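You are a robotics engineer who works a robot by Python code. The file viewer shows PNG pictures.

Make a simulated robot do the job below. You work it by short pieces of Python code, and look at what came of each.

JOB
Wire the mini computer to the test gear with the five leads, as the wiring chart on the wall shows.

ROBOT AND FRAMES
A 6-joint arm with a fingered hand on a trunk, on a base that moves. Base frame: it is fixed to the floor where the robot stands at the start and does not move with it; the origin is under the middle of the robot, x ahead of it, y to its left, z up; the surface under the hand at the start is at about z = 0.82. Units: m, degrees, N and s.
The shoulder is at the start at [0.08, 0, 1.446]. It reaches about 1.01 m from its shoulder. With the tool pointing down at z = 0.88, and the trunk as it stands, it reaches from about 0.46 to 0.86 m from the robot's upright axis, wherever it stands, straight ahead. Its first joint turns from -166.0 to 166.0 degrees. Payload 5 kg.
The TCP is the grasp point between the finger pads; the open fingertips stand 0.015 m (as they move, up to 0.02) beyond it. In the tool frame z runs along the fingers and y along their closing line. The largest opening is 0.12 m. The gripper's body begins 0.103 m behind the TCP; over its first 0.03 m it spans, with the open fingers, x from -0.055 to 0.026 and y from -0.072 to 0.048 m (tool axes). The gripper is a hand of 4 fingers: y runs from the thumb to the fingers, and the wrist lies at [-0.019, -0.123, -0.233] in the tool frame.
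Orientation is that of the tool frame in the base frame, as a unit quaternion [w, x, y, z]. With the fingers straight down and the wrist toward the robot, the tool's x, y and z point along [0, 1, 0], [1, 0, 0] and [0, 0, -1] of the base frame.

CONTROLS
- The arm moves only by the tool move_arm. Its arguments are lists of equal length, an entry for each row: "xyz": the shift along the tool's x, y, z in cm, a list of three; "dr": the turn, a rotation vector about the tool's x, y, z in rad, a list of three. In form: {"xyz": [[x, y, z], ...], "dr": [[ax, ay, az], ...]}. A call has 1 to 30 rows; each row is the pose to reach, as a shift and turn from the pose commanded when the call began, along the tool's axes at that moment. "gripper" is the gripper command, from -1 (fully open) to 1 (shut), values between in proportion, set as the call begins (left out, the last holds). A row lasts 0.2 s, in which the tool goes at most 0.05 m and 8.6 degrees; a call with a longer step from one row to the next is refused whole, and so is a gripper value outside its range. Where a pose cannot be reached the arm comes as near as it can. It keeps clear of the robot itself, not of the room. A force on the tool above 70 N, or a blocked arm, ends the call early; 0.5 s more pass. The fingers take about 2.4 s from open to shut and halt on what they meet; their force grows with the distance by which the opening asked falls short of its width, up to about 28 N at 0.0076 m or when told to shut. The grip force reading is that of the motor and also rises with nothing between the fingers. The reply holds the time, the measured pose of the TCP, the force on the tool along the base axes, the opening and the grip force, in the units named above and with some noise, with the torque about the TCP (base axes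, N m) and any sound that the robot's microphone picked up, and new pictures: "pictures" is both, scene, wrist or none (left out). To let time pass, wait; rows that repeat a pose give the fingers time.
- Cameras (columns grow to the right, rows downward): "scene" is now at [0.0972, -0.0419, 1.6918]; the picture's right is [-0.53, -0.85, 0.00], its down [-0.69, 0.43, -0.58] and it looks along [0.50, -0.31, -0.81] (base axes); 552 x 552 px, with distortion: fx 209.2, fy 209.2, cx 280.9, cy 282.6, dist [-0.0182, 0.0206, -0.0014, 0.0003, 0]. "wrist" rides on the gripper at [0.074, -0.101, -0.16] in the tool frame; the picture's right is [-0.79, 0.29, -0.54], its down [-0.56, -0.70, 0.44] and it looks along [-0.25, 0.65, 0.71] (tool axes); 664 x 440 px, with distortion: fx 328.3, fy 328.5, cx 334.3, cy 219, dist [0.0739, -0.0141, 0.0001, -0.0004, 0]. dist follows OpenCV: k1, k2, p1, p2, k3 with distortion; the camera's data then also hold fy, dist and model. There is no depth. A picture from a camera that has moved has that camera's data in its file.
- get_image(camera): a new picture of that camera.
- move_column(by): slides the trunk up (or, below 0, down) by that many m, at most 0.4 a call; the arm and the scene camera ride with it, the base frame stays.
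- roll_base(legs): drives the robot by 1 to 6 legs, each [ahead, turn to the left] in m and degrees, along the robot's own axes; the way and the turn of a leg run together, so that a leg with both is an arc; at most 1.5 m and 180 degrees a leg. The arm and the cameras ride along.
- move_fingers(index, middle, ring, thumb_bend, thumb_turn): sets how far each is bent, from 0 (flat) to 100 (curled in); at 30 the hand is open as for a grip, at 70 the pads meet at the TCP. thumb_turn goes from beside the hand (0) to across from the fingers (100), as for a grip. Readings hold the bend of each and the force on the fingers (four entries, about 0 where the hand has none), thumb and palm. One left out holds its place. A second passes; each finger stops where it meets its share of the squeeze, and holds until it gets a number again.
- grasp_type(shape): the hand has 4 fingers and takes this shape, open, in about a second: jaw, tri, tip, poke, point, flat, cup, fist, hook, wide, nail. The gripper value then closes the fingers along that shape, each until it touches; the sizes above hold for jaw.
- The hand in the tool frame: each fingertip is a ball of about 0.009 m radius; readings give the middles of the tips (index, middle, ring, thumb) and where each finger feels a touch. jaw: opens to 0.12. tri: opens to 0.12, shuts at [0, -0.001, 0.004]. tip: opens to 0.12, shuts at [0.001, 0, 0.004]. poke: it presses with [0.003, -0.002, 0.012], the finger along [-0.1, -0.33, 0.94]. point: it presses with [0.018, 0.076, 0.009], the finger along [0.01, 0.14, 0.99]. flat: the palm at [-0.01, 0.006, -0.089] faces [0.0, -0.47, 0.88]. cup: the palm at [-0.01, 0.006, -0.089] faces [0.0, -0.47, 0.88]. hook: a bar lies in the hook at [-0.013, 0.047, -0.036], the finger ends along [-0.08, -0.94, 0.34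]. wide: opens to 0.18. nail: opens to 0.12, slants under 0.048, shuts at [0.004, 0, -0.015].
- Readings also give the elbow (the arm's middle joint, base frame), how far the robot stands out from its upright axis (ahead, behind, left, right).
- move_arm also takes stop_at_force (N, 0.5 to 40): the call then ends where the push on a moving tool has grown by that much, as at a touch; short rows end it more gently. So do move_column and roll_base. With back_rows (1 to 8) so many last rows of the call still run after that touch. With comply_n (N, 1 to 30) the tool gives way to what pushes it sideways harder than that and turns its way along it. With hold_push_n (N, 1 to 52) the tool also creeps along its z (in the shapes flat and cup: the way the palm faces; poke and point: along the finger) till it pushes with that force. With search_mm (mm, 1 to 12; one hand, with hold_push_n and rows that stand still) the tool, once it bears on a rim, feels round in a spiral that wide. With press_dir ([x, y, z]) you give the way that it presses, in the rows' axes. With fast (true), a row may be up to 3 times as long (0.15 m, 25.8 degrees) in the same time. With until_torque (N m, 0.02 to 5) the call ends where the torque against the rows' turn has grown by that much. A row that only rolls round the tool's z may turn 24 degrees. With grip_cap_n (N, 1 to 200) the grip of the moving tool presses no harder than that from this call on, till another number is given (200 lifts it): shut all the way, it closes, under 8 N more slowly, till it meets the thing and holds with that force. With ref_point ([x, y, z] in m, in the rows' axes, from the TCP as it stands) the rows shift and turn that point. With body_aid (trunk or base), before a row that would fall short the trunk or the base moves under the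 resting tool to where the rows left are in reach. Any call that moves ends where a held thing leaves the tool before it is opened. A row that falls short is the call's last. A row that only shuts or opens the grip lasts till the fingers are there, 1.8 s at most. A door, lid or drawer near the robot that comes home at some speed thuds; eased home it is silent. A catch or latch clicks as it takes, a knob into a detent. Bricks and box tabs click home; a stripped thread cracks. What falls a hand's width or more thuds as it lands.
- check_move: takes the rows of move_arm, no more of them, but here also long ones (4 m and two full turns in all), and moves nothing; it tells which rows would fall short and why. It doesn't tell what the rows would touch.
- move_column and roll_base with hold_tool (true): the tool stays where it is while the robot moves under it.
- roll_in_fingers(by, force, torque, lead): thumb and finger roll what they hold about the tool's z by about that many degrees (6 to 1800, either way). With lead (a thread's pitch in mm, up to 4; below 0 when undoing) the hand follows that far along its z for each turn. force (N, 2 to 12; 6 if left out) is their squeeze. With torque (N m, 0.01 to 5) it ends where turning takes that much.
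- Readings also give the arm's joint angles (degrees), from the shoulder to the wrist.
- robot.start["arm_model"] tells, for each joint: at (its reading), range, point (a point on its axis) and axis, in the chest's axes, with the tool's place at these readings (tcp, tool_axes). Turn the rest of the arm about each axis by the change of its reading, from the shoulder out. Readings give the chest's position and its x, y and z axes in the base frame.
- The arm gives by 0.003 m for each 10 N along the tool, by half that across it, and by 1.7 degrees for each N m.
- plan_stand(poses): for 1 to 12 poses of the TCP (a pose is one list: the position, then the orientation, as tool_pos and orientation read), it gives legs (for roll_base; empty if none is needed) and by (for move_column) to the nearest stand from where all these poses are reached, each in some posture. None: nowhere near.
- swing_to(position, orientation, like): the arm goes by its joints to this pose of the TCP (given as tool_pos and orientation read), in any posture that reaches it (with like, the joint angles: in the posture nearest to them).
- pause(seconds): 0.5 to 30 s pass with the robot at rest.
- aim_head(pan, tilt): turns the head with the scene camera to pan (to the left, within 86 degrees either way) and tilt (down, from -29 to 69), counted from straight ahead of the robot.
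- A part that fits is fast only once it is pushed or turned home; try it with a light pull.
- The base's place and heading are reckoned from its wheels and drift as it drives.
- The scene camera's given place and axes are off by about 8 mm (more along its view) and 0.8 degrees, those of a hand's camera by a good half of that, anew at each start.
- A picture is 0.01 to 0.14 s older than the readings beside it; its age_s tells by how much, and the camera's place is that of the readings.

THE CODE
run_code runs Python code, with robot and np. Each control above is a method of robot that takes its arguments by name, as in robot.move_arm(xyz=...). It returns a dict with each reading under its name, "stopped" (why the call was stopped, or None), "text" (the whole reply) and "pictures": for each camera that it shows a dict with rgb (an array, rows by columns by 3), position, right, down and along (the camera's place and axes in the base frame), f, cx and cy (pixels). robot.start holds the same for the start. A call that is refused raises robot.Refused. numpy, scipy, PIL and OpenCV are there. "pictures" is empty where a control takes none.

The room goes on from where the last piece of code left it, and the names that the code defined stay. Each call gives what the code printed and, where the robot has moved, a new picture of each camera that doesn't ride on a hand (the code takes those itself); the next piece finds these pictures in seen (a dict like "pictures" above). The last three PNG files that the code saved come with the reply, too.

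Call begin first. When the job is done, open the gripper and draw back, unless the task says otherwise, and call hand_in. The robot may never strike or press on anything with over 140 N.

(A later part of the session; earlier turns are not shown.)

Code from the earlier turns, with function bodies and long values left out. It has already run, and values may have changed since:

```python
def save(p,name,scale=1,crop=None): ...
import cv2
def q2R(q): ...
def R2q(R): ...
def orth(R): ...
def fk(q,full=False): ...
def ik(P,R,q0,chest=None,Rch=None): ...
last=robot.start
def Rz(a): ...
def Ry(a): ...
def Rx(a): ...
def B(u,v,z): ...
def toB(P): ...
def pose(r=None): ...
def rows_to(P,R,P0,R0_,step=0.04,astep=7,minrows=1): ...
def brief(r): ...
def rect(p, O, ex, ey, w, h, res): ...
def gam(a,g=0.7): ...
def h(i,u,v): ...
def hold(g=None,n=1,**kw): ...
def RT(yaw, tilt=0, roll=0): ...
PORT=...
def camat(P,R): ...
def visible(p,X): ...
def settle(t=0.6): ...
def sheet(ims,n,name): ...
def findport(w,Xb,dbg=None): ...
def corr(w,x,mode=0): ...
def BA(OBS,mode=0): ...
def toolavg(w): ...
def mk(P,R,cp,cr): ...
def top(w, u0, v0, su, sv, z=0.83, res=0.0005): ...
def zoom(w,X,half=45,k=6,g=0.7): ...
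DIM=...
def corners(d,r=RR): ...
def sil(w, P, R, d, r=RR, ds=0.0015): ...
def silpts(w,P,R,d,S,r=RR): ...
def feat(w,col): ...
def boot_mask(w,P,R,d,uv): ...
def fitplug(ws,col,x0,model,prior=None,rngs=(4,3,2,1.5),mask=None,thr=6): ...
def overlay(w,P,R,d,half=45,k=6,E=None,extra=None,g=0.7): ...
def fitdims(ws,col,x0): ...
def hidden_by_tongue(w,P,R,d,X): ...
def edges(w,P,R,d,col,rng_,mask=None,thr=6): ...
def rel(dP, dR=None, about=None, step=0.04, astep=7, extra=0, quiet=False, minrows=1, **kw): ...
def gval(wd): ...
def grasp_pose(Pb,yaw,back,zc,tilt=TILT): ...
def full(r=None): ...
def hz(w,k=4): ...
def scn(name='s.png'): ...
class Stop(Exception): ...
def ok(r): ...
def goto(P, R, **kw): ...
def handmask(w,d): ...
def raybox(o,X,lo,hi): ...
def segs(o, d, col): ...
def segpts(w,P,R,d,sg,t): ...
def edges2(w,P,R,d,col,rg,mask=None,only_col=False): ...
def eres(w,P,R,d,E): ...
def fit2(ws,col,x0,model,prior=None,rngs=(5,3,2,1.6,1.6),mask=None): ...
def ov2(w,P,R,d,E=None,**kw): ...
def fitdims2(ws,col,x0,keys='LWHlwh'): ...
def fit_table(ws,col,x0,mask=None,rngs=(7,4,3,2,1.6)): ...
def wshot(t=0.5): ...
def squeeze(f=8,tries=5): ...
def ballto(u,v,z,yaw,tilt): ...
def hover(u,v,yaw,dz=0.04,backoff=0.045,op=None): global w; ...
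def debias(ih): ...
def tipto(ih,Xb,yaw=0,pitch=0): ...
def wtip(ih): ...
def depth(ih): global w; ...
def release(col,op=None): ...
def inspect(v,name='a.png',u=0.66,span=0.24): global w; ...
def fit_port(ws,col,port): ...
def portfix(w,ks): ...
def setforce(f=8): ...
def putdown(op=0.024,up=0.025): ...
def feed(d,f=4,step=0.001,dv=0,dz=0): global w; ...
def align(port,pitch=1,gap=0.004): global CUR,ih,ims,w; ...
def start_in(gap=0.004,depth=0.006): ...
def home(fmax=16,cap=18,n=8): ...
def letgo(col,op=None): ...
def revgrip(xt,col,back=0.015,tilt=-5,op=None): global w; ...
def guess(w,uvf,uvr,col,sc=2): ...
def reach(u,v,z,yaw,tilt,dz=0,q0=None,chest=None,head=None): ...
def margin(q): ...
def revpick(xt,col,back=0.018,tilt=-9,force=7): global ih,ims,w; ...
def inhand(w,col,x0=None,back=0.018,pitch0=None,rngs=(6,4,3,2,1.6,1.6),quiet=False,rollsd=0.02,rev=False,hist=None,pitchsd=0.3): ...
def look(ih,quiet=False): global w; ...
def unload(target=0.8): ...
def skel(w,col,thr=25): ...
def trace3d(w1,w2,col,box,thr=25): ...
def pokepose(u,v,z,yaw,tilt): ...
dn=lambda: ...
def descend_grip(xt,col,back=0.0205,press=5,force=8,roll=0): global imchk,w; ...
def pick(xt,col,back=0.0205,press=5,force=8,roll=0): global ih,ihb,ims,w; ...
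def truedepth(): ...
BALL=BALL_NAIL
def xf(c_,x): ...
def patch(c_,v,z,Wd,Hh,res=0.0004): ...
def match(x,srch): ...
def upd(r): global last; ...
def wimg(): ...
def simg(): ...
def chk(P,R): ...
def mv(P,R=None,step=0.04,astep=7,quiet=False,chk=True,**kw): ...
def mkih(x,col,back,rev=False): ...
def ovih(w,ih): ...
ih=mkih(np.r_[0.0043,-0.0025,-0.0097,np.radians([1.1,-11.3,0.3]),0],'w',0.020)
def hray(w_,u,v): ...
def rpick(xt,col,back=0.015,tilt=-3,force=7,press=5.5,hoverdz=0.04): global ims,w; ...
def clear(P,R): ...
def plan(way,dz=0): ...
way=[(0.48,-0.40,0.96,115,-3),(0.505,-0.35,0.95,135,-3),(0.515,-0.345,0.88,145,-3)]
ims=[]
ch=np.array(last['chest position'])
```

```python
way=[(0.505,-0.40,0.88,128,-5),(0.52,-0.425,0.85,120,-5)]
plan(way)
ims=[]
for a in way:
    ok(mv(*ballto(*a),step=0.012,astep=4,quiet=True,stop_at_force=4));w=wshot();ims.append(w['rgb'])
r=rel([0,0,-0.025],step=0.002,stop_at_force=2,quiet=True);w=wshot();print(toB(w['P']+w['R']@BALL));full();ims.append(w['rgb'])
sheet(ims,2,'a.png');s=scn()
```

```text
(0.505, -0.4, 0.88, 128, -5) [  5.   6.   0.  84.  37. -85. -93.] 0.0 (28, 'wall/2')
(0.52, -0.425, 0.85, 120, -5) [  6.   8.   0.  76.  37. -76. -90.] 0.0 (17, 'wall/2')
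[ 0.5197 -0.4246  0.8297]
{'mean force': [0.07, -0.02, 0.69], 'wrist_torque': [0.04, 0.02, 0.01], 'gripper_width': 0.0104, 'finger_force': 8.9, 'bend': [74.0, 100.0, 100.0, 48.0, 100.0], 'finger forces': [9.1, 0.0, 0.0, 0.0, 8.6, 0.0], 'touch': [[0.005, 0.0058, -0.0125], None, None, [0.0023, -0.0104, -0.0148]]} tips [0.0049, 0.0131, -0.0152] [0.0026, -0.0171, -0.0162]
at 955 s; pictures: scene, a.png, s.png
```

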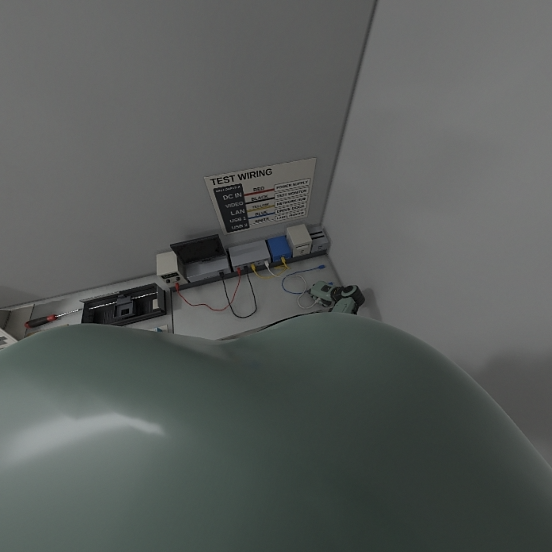

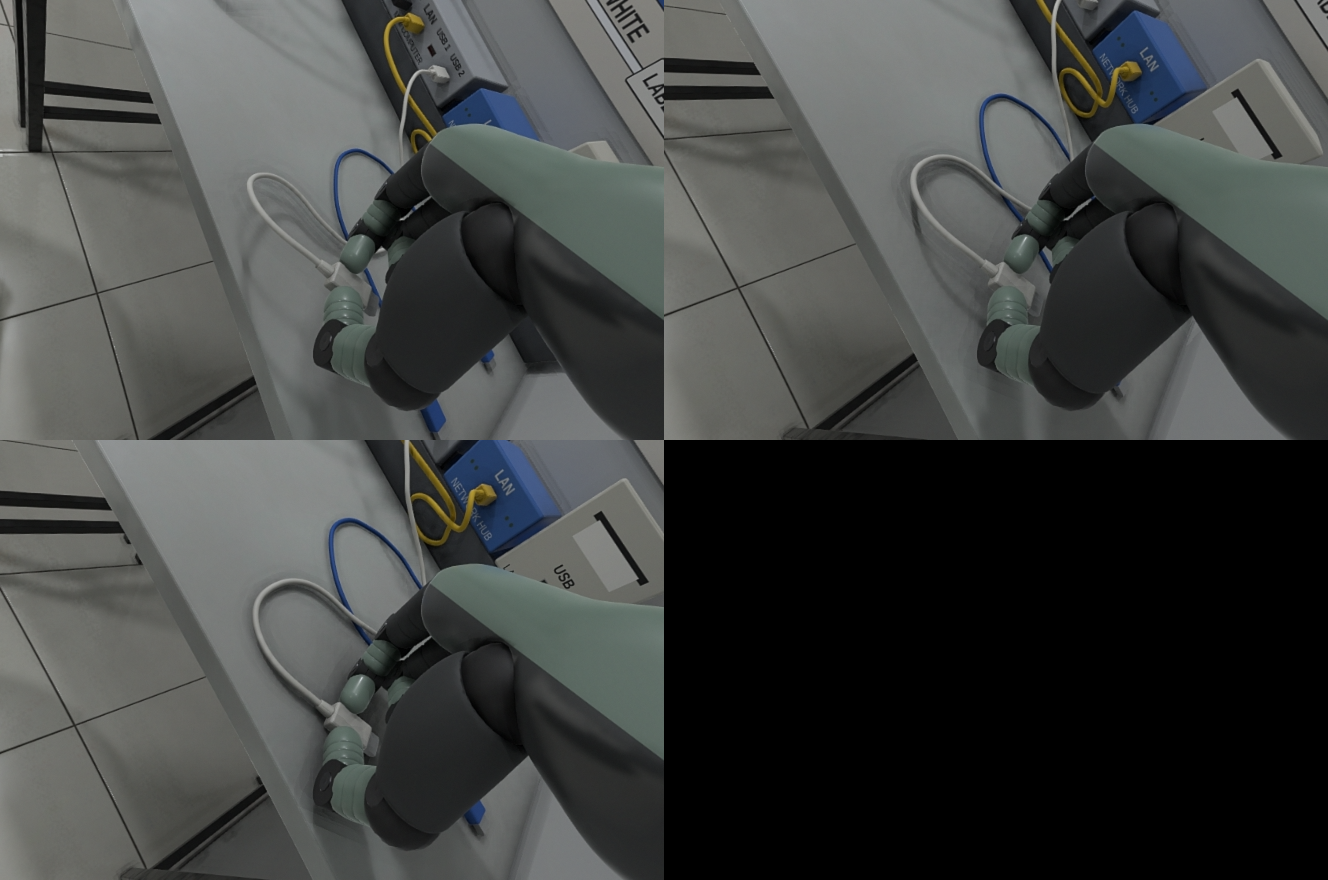

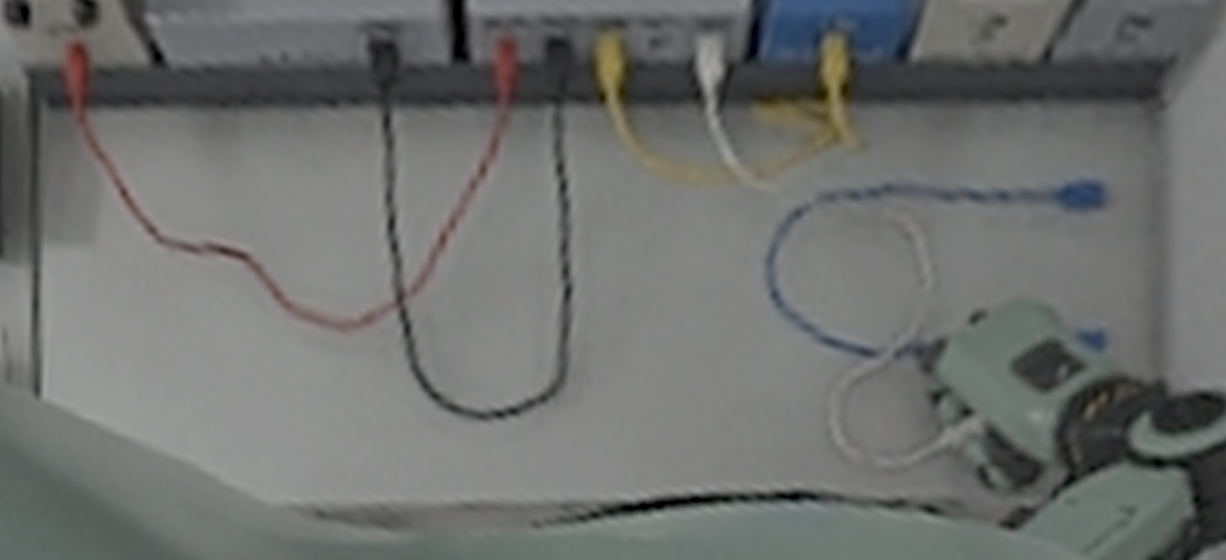

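```python
settle(2.0)
ims=[hz(w)]
hold(gval(0.022),4);w=wshot();full();ims.append(hz(w))
hold(gval(0.034),4);w=wshot();full();ims.append(hz(w))
hold(gval(0.044),4);w=wshot();full();ims.append(hz(w))
sheet(ims,2,'a.png');save(w,'b.png',2)
```

```text
{'mean force': [0.12, -0.01, 0.13], 'wrist_torque': [-0.01, -0.02, -0.03], 'gripper_width': 0.0215, 'finger_force': 0.0, 'bend': [73.0, 100.0, 100.0, 48.0, 100.0], 'finger forces': [0.2, 0.0, 0.0, 0.0, 0.2, 0.1]} tips [0.0038, 0.0187, -0.0154] [0.0034, -0.0229, -0.0156]
{'mean force': [0.92, -0.05, 2.89], 'wrist_torque': [0.03, -0.08, -0.03], 'gripper_width': 0.0345, 'finger_force': 0.0, 'bend': [70.0, 93.0, 95.0, 48.0, 100.0], 'finger forces': [2.5, 0.1, 0.0, 0.0, 0.0, 0.1], 'touch': [[0.0082, 0.0218, -0.0054], None, None, None]} tips [0.0026, 0.0266, -0.0149] [0.0034, -0.0264, -0.0161]
{'mean force': [0.95, 0.57, 3.41], 'wrist_torque': [0.03, -0.07, -0.02], 'gripper_width': 0.044, 'finger_force': 0.0, 'bend': [65.0, 93.0, 95.0, 45.0, 100.0], 'finger forces': [2.8, 0.0, 0.0, 0.0, 0.0, 0.1], 'touch': [[0.0075, 0.0275, -0.0052], None, None, None]} tips [0.0019, 0.0323, -0.0135] [0.0032, -0.0327, -0.0158]
at 964 s; pictures: scene, a.png, b.png
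```

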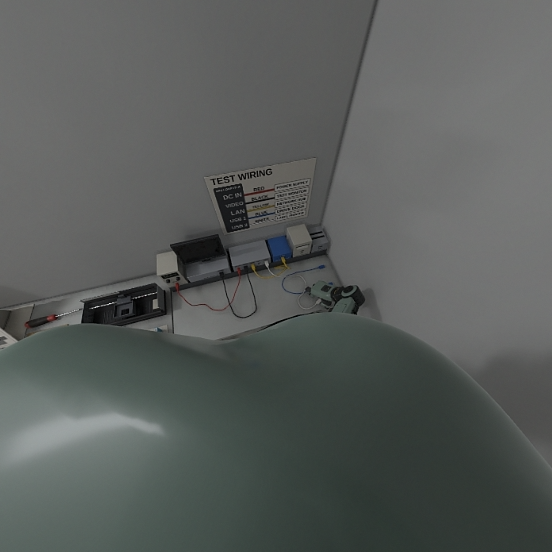

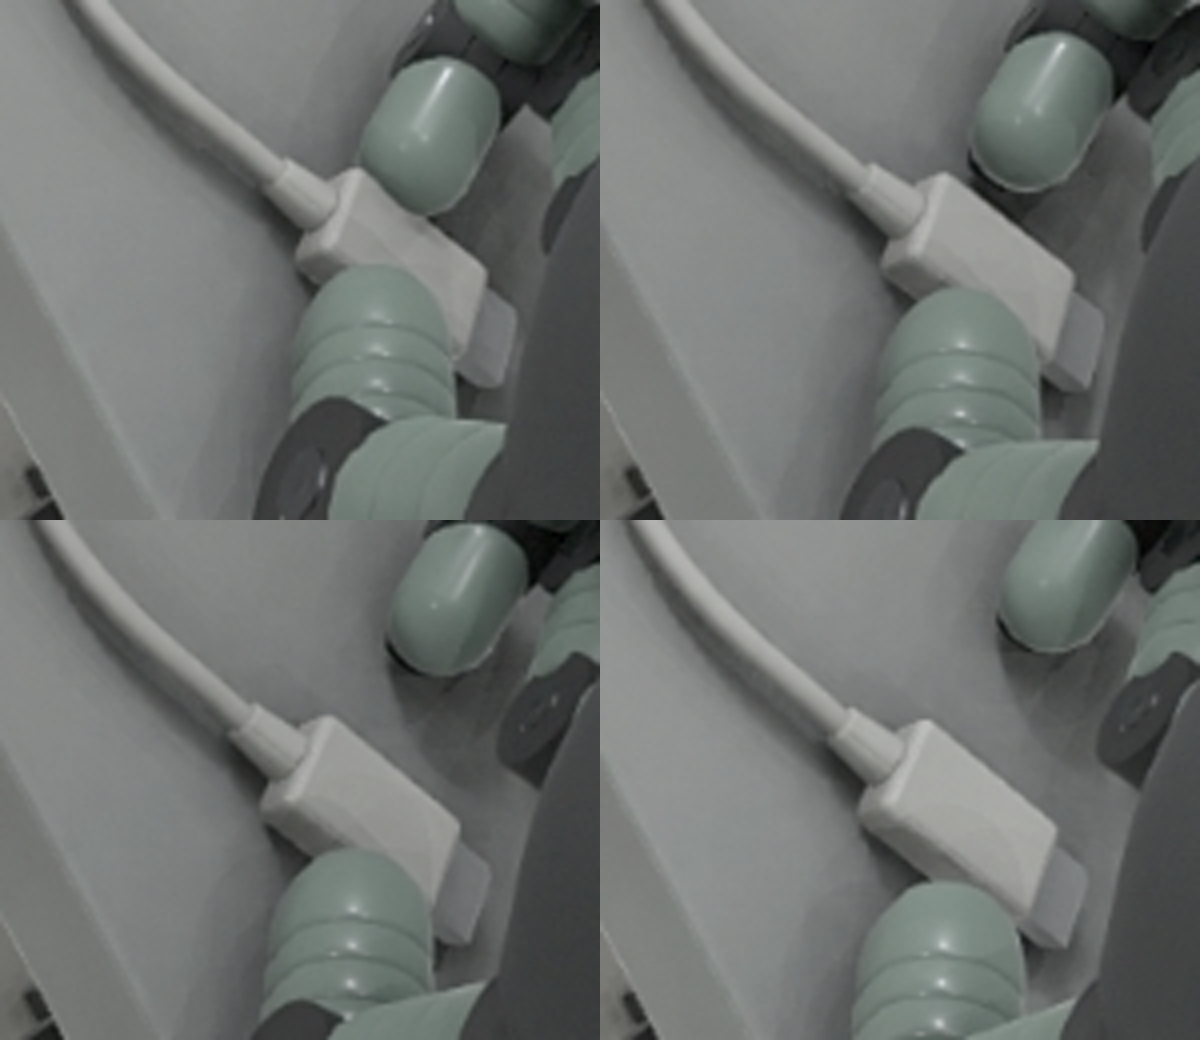

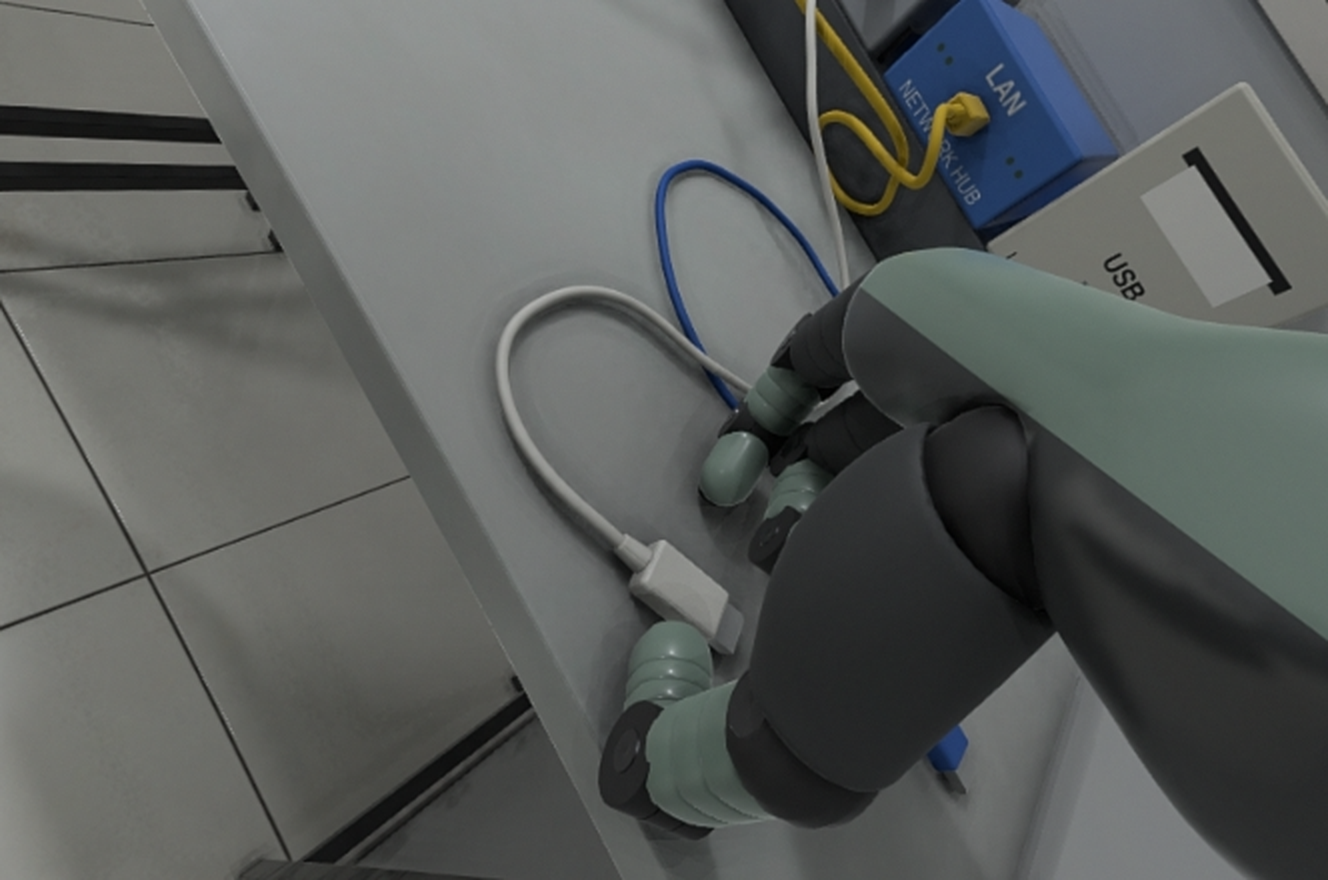

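```python
xB,im=fit_table(w,'w',guess(w,(716,610),(652,565),'w'),mask=handmask(w,None))
ok(rel([0,0,0.05],step=0.008,quiet=True));w=wshot()
xB,im2=fit_table(w,'w',xB,mask=handmask(w,None))
way=[(0.53,-0.40,0.94,80,0),(0.54,-0.40,0.94,30,5),(0.53,-0.40,0.93,-30,10),(0.505,-0.39,0.89,xB[2],10)]
r=upd(robot.move_column(by=-0.025,hold_tool=True))
plan(way)
for a in way: ok(mv(*ballto(*a),quiet=True,gripper=gval(0.028)))
w=wshot();xB,im3=fit_table(w,'w',xB,mask=handmask(w,None))
sheet([im,im2,im3],3,'a.png');save(w,'b.png',2)
```

```text
table fit w [ 0.5179 -0.4422] -63.1 pitch -0.2 (150, 1.21)
table fit w [ 0.5173 -0.4414] -63.0 pitch -0.6 (131, 0.79)
(0.53, -0.4, 0.94, 80, 0) [ -2.  -3.   0. 108.  21. -74. -34.] 0.0 (105, 'wall/2')
(0.54, -0.4, 0.94, 30, 5) [-17.  -6.   0. 111. -16. -71.  34.] 0.0 (107, 'wall/7')
(0.53, -0.4, 0.93, -30, 10) [ -30.    4.    0.   98.  -39. -100.  100.] 0.0 (126, 'wall/0')
(0.505, -0.39, 0.89, np.float64(-62.96560071267997), 10) [ -30.   11.    0.   82.  -34. -112.  132.] 0.0 (128, 'box0/1')
table fit w [ 0.5154 -0.4425] -62.3 pitch 2.0 (99, 1.8)
at 975 s; pictures: scene, a.png, b.png
```

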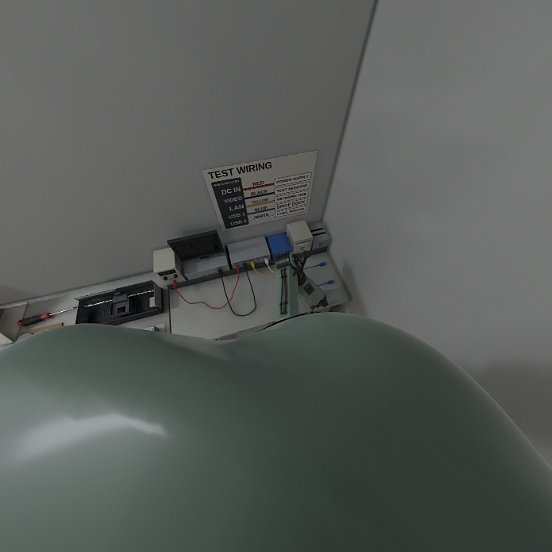

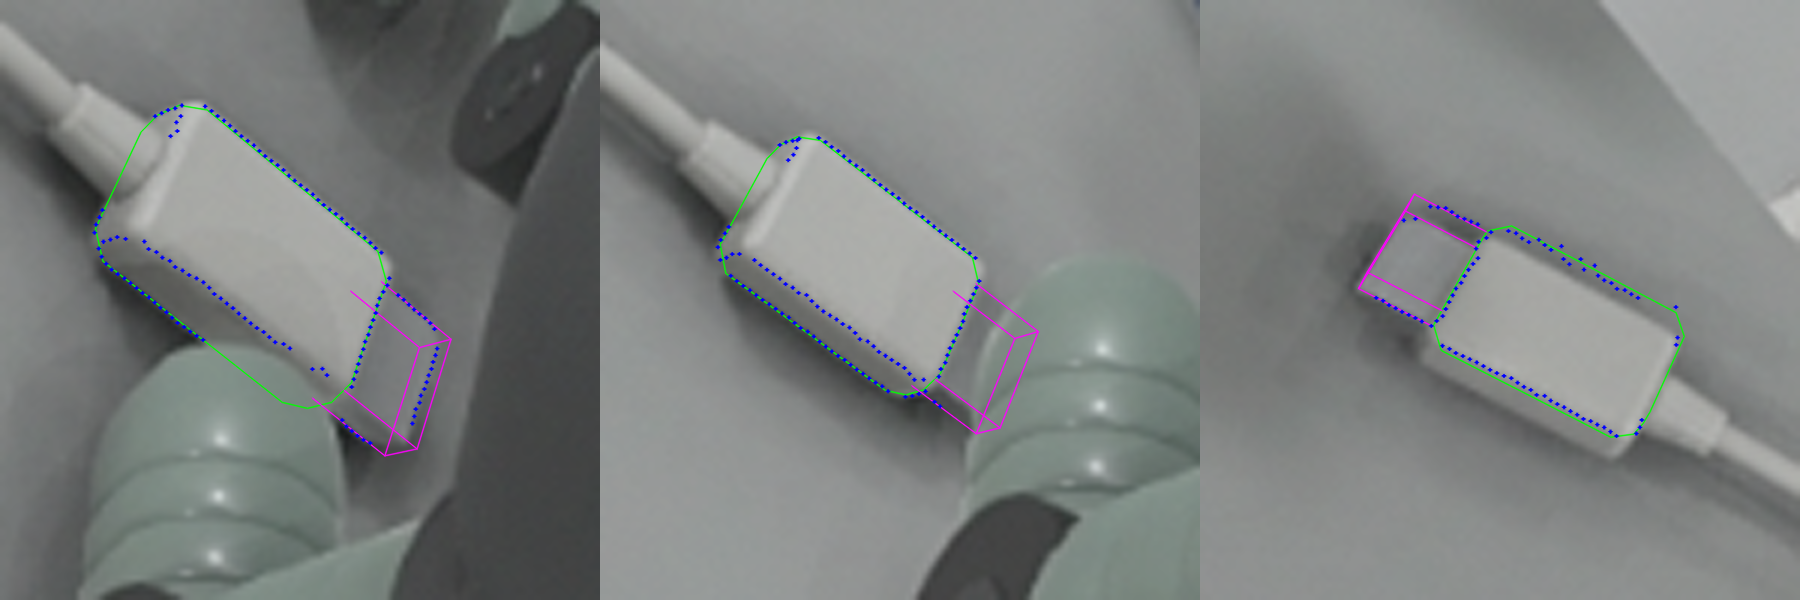

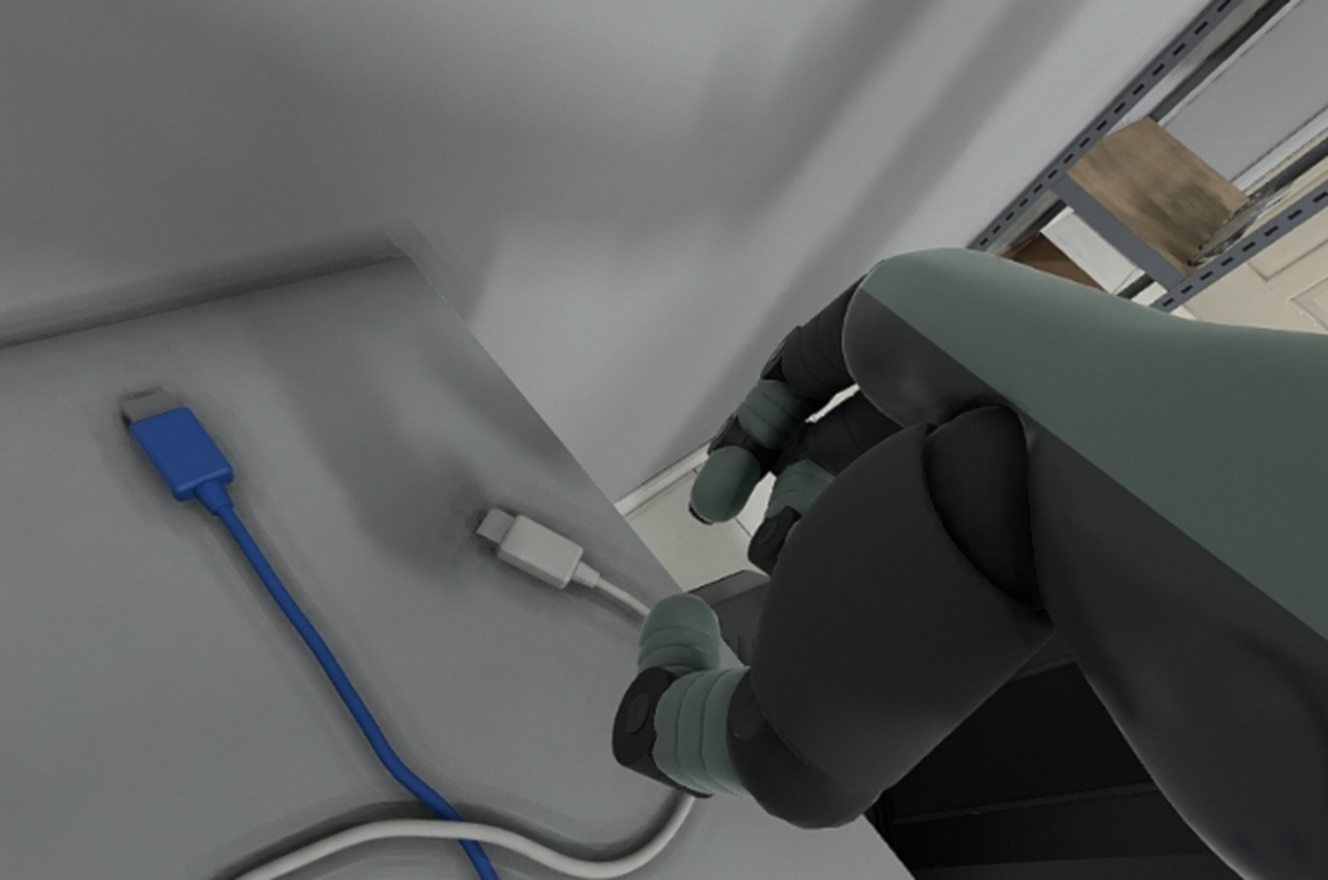

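```python
xB=np.array([0.5176,-0.4418,-63.0])
_ft=fit_table
def fit_table(ws,col,x0,mask=None,rngs=None):
    if rngs is None: rngs=(2.4,2,1.6,1.6) if col=='w' else (7,4,3,2,1.6)
    return _ft(ws,col,x0,mask,rngs)
TILT=11
hover(xB[0],xB[1],xB[2],dz=0.035,backoff=0.03,op=DIM['w']['W']+0.012)
x2,im=fit_table(w,'w',xB,mask=handmask(w,None))
ims=[]
try:
    assert np.linalg.norm(x2[:2]-xB[:2])<0.003
    pick(np.r_[(x2[:2]+xB[:2])/2,xB[2]],'w',back=0.0215,press=5.5,force=7)
finally:
    sheet([cv2.resize(i,(600,600)) for i in [im]+ims+[hz(w)]],3,'a.png')
```

```text
table fit w [ 0.5185 -0.4419] -63.9 pitch -0.3 (146, 0.9)
table fit w [ 0.5178 -0.4415] -63.3 pitch 0.5 (140, 1.86)
{'mean force': [-0.29, -0.28, 5.58], 'wrist_torque': [0.05, -0.04, -0.01], 'gripper_width': 0.0288, 'finger_force': 0.0, 'bend': [71.0, 93.0, 95.0, 48.0, 100.0], 'finger forces': [1.0, 0.0, 0.0, 0.1, 4.2, 0.1], 'touch': [[-0.001, 0.019, -0.0073], None, None, [-0.0031, -0.0186, -0.0061]]} tips [0.0045, 0.0238, -0.0145] [0.0031, -0.0243, -0.0163]
ball at [ 0.5093 -0.4217  0.8299]
{'mean force': [-0.3, 0.02, 4.91], 'wrist_torque': [0.0, -0.01, -0.01], 'gripper_width': 0.0112, 'finger_force': 7.0, 'bend': [74.0, 100.0, 100.0, 48.0, 100.0], 'finger forces': [7.8, 0.1, 0.0, 0.0, 7.8, 0.0], 'touch': [[0.0039, 0.0076, -0.0111], None, None, [0.0012, -0.0104, -0.0134]]} tips [0.005, 0.0131, -0.0145] [0.0025, -0.0179, -0.0171]
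in hand [  3.2  -2.3 -10.3] ypr [ 3.2 -6.9  0.5] e 4.6 sc -0.006 sd [0.5 0.7 1.1] (109, 1.58) | world mid [ 0.5113 -0.4211  0.8242] tip [ 0.527  -0.4481  0.8265] ypr [-59.8   4.2   0.2]
   on bench: debiased tip z 0.8265 should be 0.8245
cap 15.9 force 7.2
in hand [ 2.9 -2.4 -9.1] ypr [ 4.  -7.7 -0.6] e 4.5 sc -0.006 sd [0.5 0.8 1.1] (116, 1.9) | world mid [ 0.5115 -0.4216  0.833 ] tip [ 0.5276 -0.4483  0.8348] ypr [-59.    3.3  -0.8]
{'mean force': [-0.2, -0.46, 0.11], 'wrist_torque': [0.02, 0.01, 0.01], 'gripper_width': 0.0091, 'finger_force': 7.0, 'bend': [74.0, 100.0, 100.0, 48.0, 100.0], 'finger forces': [6.2, 0.1, 0.0, 0.0, 6.2, 0.0], 'touch': [[0.0031, 0.0064, -0.0121], None, None, [0.0019, -0.0096, -0.0153]]} tips [0.0048, 0.0136, -0.0135] [0.0022, -0.0189, -0.017]
at 989 s; pictures: scene, a.png
```

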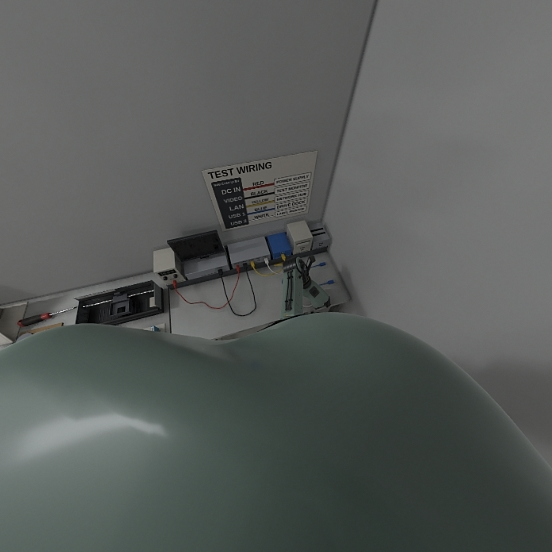

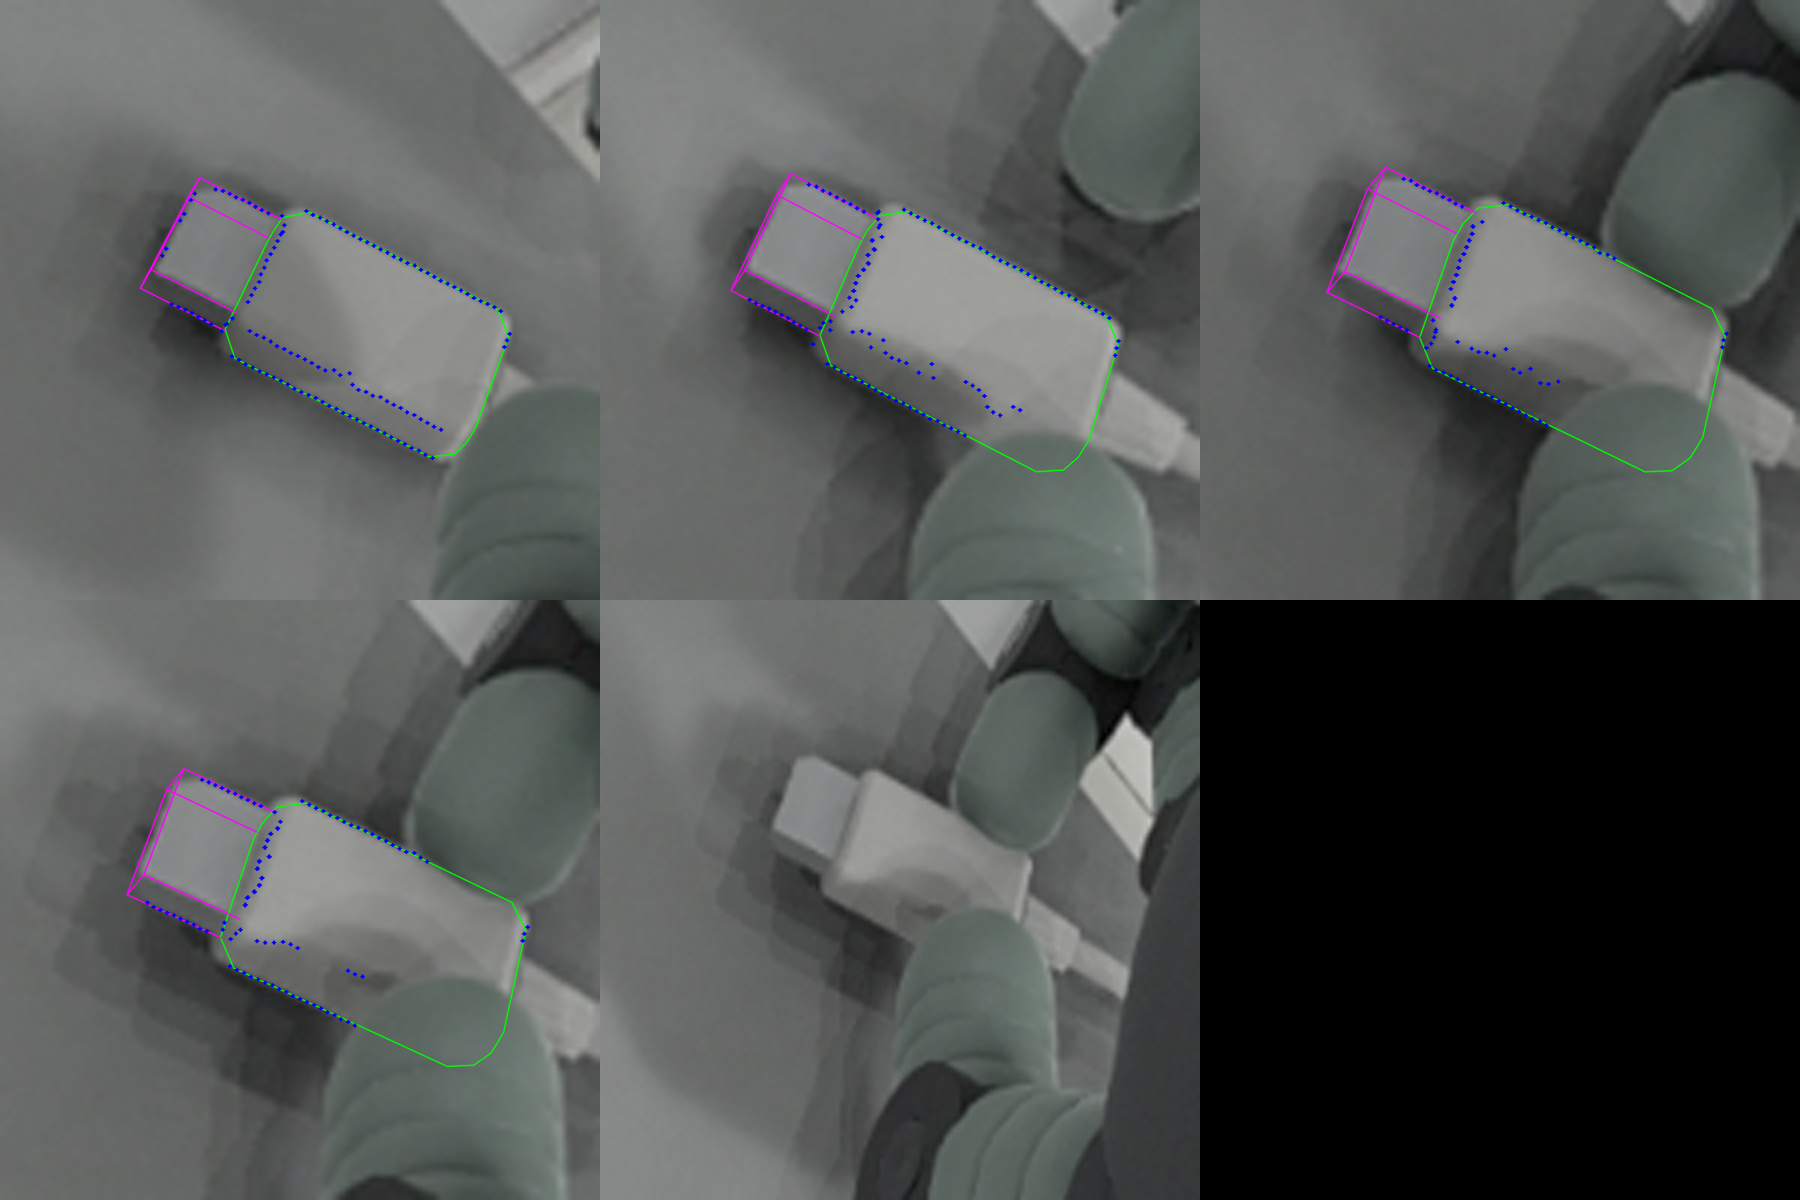

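```python
x0=ih['x'].copy();x0[4]=np.radians(-11.2);x0[3]=np.radians(2)
ihs=inhand(w,'w',x0,back=0.0215,pitch0=np.radians(-11.2),pitchsd=0.003,rngs=(2.4,2,1.6),hist=ih['hist']);ims=[ihs['im']]
way=[(0.515,-0.425,0.865,-60,11),(0.55,-0.43,0.90,-35,11),(0.61,-0.425,0.915,-8,11),(0.67,-0.423,0.912,0,11)]
plan(way+[(0.742,-0.4235,0.9005,-2,11),(0.746,-0.4235,0.9005,-2,11)])
for a in way:
    ok(mv(*ballto(*a),step=0.012,astep=3.5,quiet=True));w=wshot();print(last['finger forces'],last['mean force'])
    n_=inhand(w,'w',ihs['x'],back=0.0215,rngs=(2.4,2,1.6),hist=ihs['hist']);ims.append(n_['im']);ims[-1]=np.hstack([n_['im'][:,:]])
print(portfix(w,['prn','dock']))
sheet(ims,3,'a.png');save(w,'b.png',2);s=scn()
```

```text
in hand [ 2.3 -2.4 -9.1] ypr [  2.1 -11.1  -0.7] e 4.5 sc 0.011 sd [0.2 0.2 1.2] (118, 1.9) | world mid [ 0.5112 -0.4211  0.8329] tip [ 0.5265 -0.4485  0.8329] ypr [-60.9  -0.1  -0.7]
(0.515, -0.425, 0.865, -60, 11) [ -27.   13.    0.   75.  -35. -104.  130.] 0.0 (111, 'box0/1')
(0.55, -0.43, 0.9, -35, 11) [-28.   9.   0.  86. -39. -95. 107.] 0.0 (100, 'wall/0')
(0.61, -0.425, 0.915, -8, 11) [-27.   8.   0.  90. -35. -81.  83.] 0.0 (93, 'wall/0')
(0.67, -0.423, 0.912, 0, 11) [-28.  14.   0.  81. -33. -75.  79.] 0.0 (75, 'box0/4')
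(0.742, -0.4235, 0.9005, -2, 11) [-31.  26.   0.  61. -36. -71.  88.] 0.0 (2, 'box0/4')
(0.746, -0.4235, 0.9005, -2, 11) [-31.  27.   0.  59. -36. -70.  88.] 0.0 (-2, 'box0/4')
[6.2, 0.1, 0.0, 0.0, 6.2, 0.1] [-0.29, -0.1, -0.47]
in hand [ 2.1 -2.4 -9.7] ypr [  2.  -12.9  -0.8] e 4.5 sc 0.03 sd [0.5 0.9 1.2] (111, 1.56) | world mid [ 0.5164 -0.4243  0.8595] tip [ 0.5328 -0.4509  0.8584] ypr [-58.2  -1.9  -0.7]
[7.1, 0.1, 0.1, 0.0, 7.3, 0.0] [0.33, -0.41, 0.08]
in hand [ 4.  -2.6 -9.6] ypr [ -1.9 -12.7  -0.3] e 3.7 sc 0.018 sd [0.6 1.1 1.1] (79, 0.87) | world mid [ 0.5529 -0.4295  0.8947] tip [ 0.5779 -0.4483  0.894 ] ypr [-37.   -1.4  -0.3]
[7.2, 0.1, 0.1, 0.0, 7.3, 0.0] [-0.02, -0.14, -0.19]
in hand [ 3.  -2.6 -8.9] ypr [ -2.2 -12.    0.1] e 4.0 sc 0.015 sd [0.4 0.8 1.1] (80, 0.8) | world mid [ 0.6116 -0.4226  0.9091] tip [ 0.6424 -0.4282  0.9084] ypr [-10.3  -1.3   0.3]
[7.4, 0.0, 0.0, 0.0, 7.5, 0.1] [-0.21, 0.01, 0.08]
in hand [ 2.5 -2.7 -9.6] ypr [  1.  -13.1   0.9] e 4.6 sc 0.019 sd [0.3 0.7 1.3] (98, 0.75) | world mid [ 0.6696 -0.4195  0.9058] tip [ 0.7009 -0.4188  0.9047] ypr [ 1.2 -1.9  0.9]
{'prn': array([1.5, 3.6]), 'dock': array([1.8, 3.5])}
at 997 s; pictures: scene, a.png, b.png, s.png
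```

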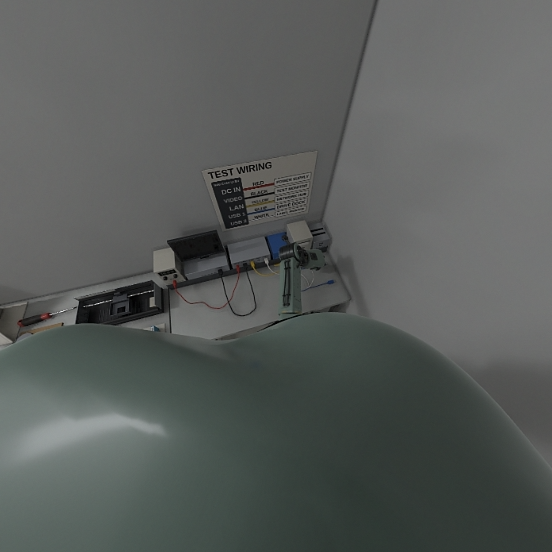

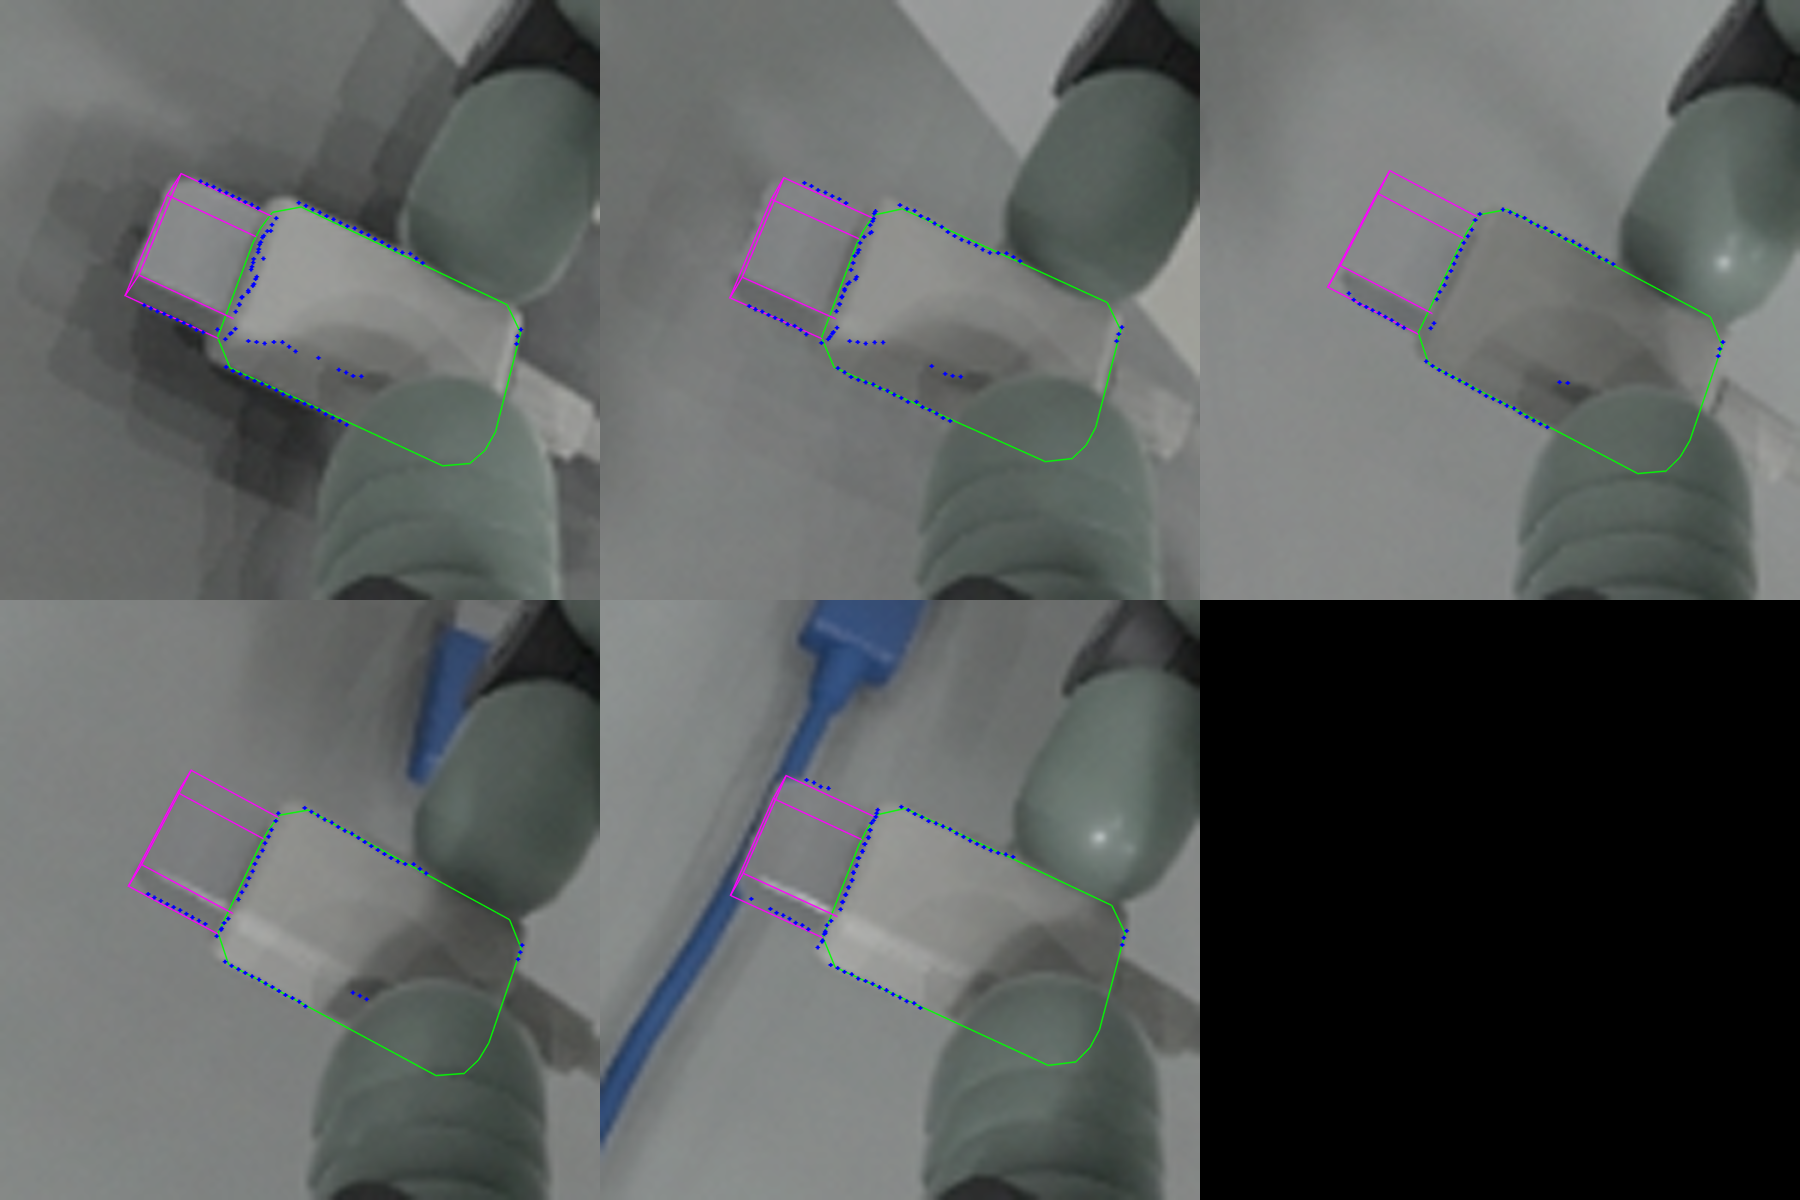

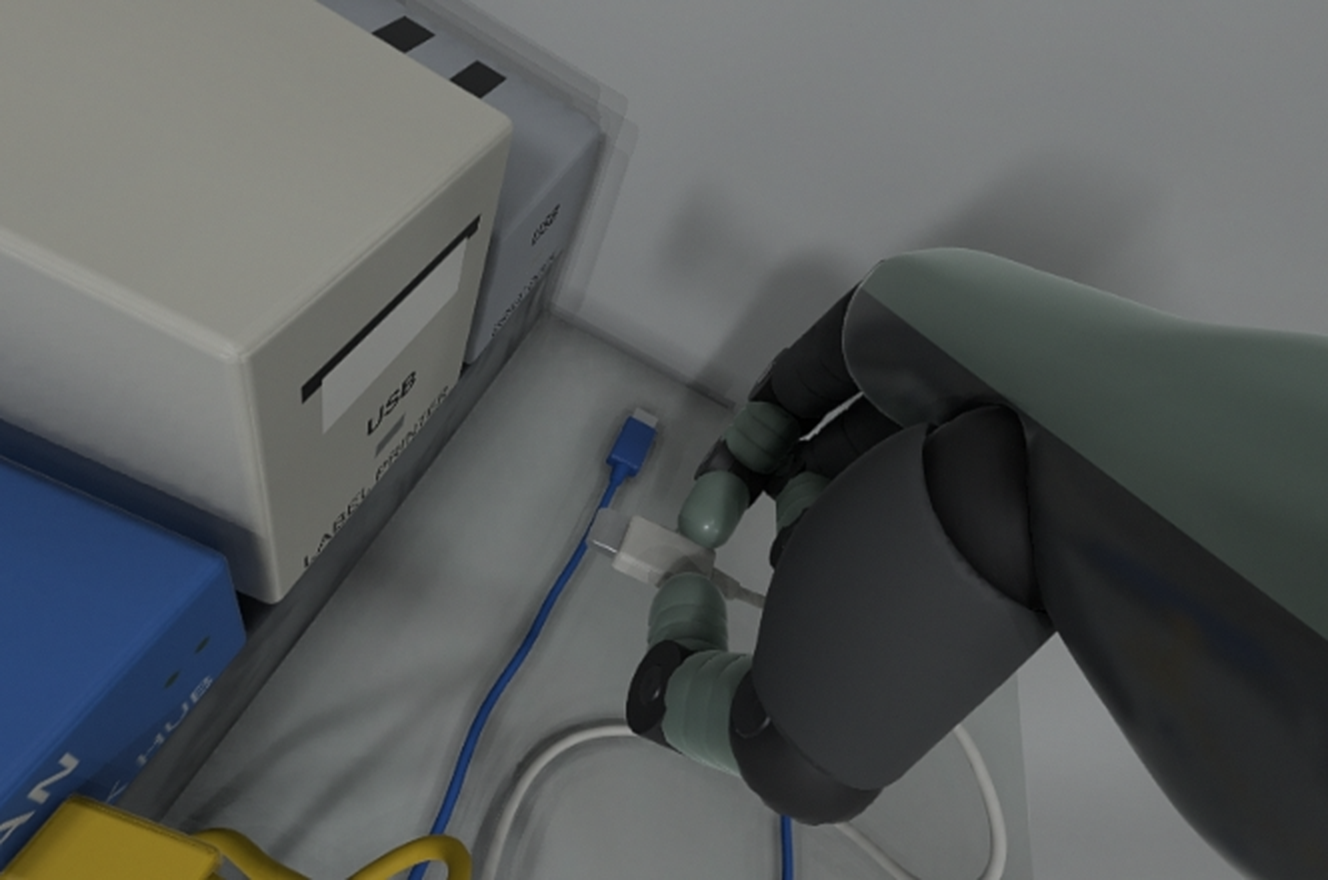

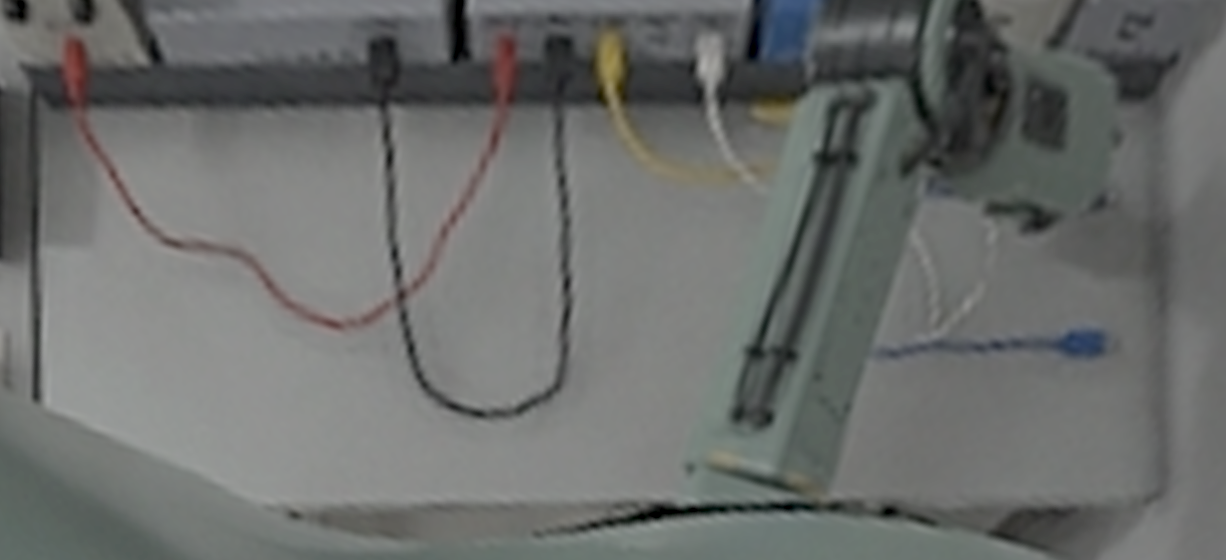

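```python
ih=mkih(np.r_[0.0026,-0.0026,-0.0095,np.radians([0.8,-12.2,0.3]),0],'w',0.0215)
PORT['prn']=np.array([0.7626,-0.4213,0.895]);CUR='prn';X=PORT[CUR]
ok(goto(*tipto(ih,X-[0.014,0,0],yaw=0.5,pitch=1),step=0.008,stop_at_force=3,quiet=True));w=wshot();ims=[ovih(w,ih)];print(((wtip(ih)-X)*1000).round(1))
n_=inhand(w,'w',ih['x'],back=0.0215,rngs=(2.4,2,1.6),hist=ihs['hist'])
ok(goto(*tipto(ih,X-[0.004,0,-0.0004],yaw=0.5,pitch=1),step=0.003,stop_at_force=3,quiet=True));w=wshot()
e=X+[0,0,0.0004]-wtip(ih);print('tip err',(-e*1000).round(1))
if np.abs(e[1:]).max()>0.0007:
    ok(rel(B(0,e[1]*.7,e[2]*.7),quiet=True));w=wshot();print('tip err',((wtip(ih)-X)*1000).round(1))
ims.append(ovih(w,ih))
print(start_in(0.004,0.005));ims.append(ovih(w,ih));full()
sheet(ims,3,'a.png');save(w,'b.png',2)
```

```text
[-14.7  -1.2   0.7]
in hand [ 2.5 -2.7 -9.5] ypr [  1.7 -12.8   0.7] e 4.6 sc 0.017 sd [0.3 0.7 1.2] (100, 0.72) | world mid [ 0.7165 -0.4226  0.8952] tip [ 0.7478 -0.4219  0.8954] ypr [1.4 0.4 0.6]
tip err [-4.9  1.1 -1.4]
tip err [-4.1  0.6 -0.4]
feed 4.0 F [0.3 0.  0.1] T [0.   0.02 0.01] ff [7.1, 0.1, 0.0, 0.0, 7.2, 0.1] tip [-0.3 -1.2  0.1] []
feed 2.5 F [-0.9  0.1 -0.1] T [-0.01 -0.01  0.  ] ff [6.4, 0.1, 0.1, 0.0, 6.4, 0.0] tip [1.8 0.1 0. ] []
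feed 2.5 F [-4.2 -1.4  0.4] T [ 0.02 -0.03 -0.01] ff [13.9, 0.1, 0.1, 0.0, 12.9, 0.0] tip [ 3.4 -0.9  1. ] []
True
{'mean force': [-4.43, 0.19, 0.41], 'wrist_torque': [0.01, -0.04, -0.01], 'gripper_width': 0.0094, 'finger_force': 15.5, 'bend': [74.0, 100.0, 100.0, 48.0, 100.0], 'finger forces': [13.9, 0.1, 0.1, 0.0, 12.9, 0.0], 'touch': [[0.003, 0.0062, -0.0105], None, None, [0.0021, -0.0102, -0.0132]]} tips [0.0063, 0.0129, -0.0138] [0.0027, -0.017, -0.017]
at 1008 s; pictures: scene, a.png, b.png
```

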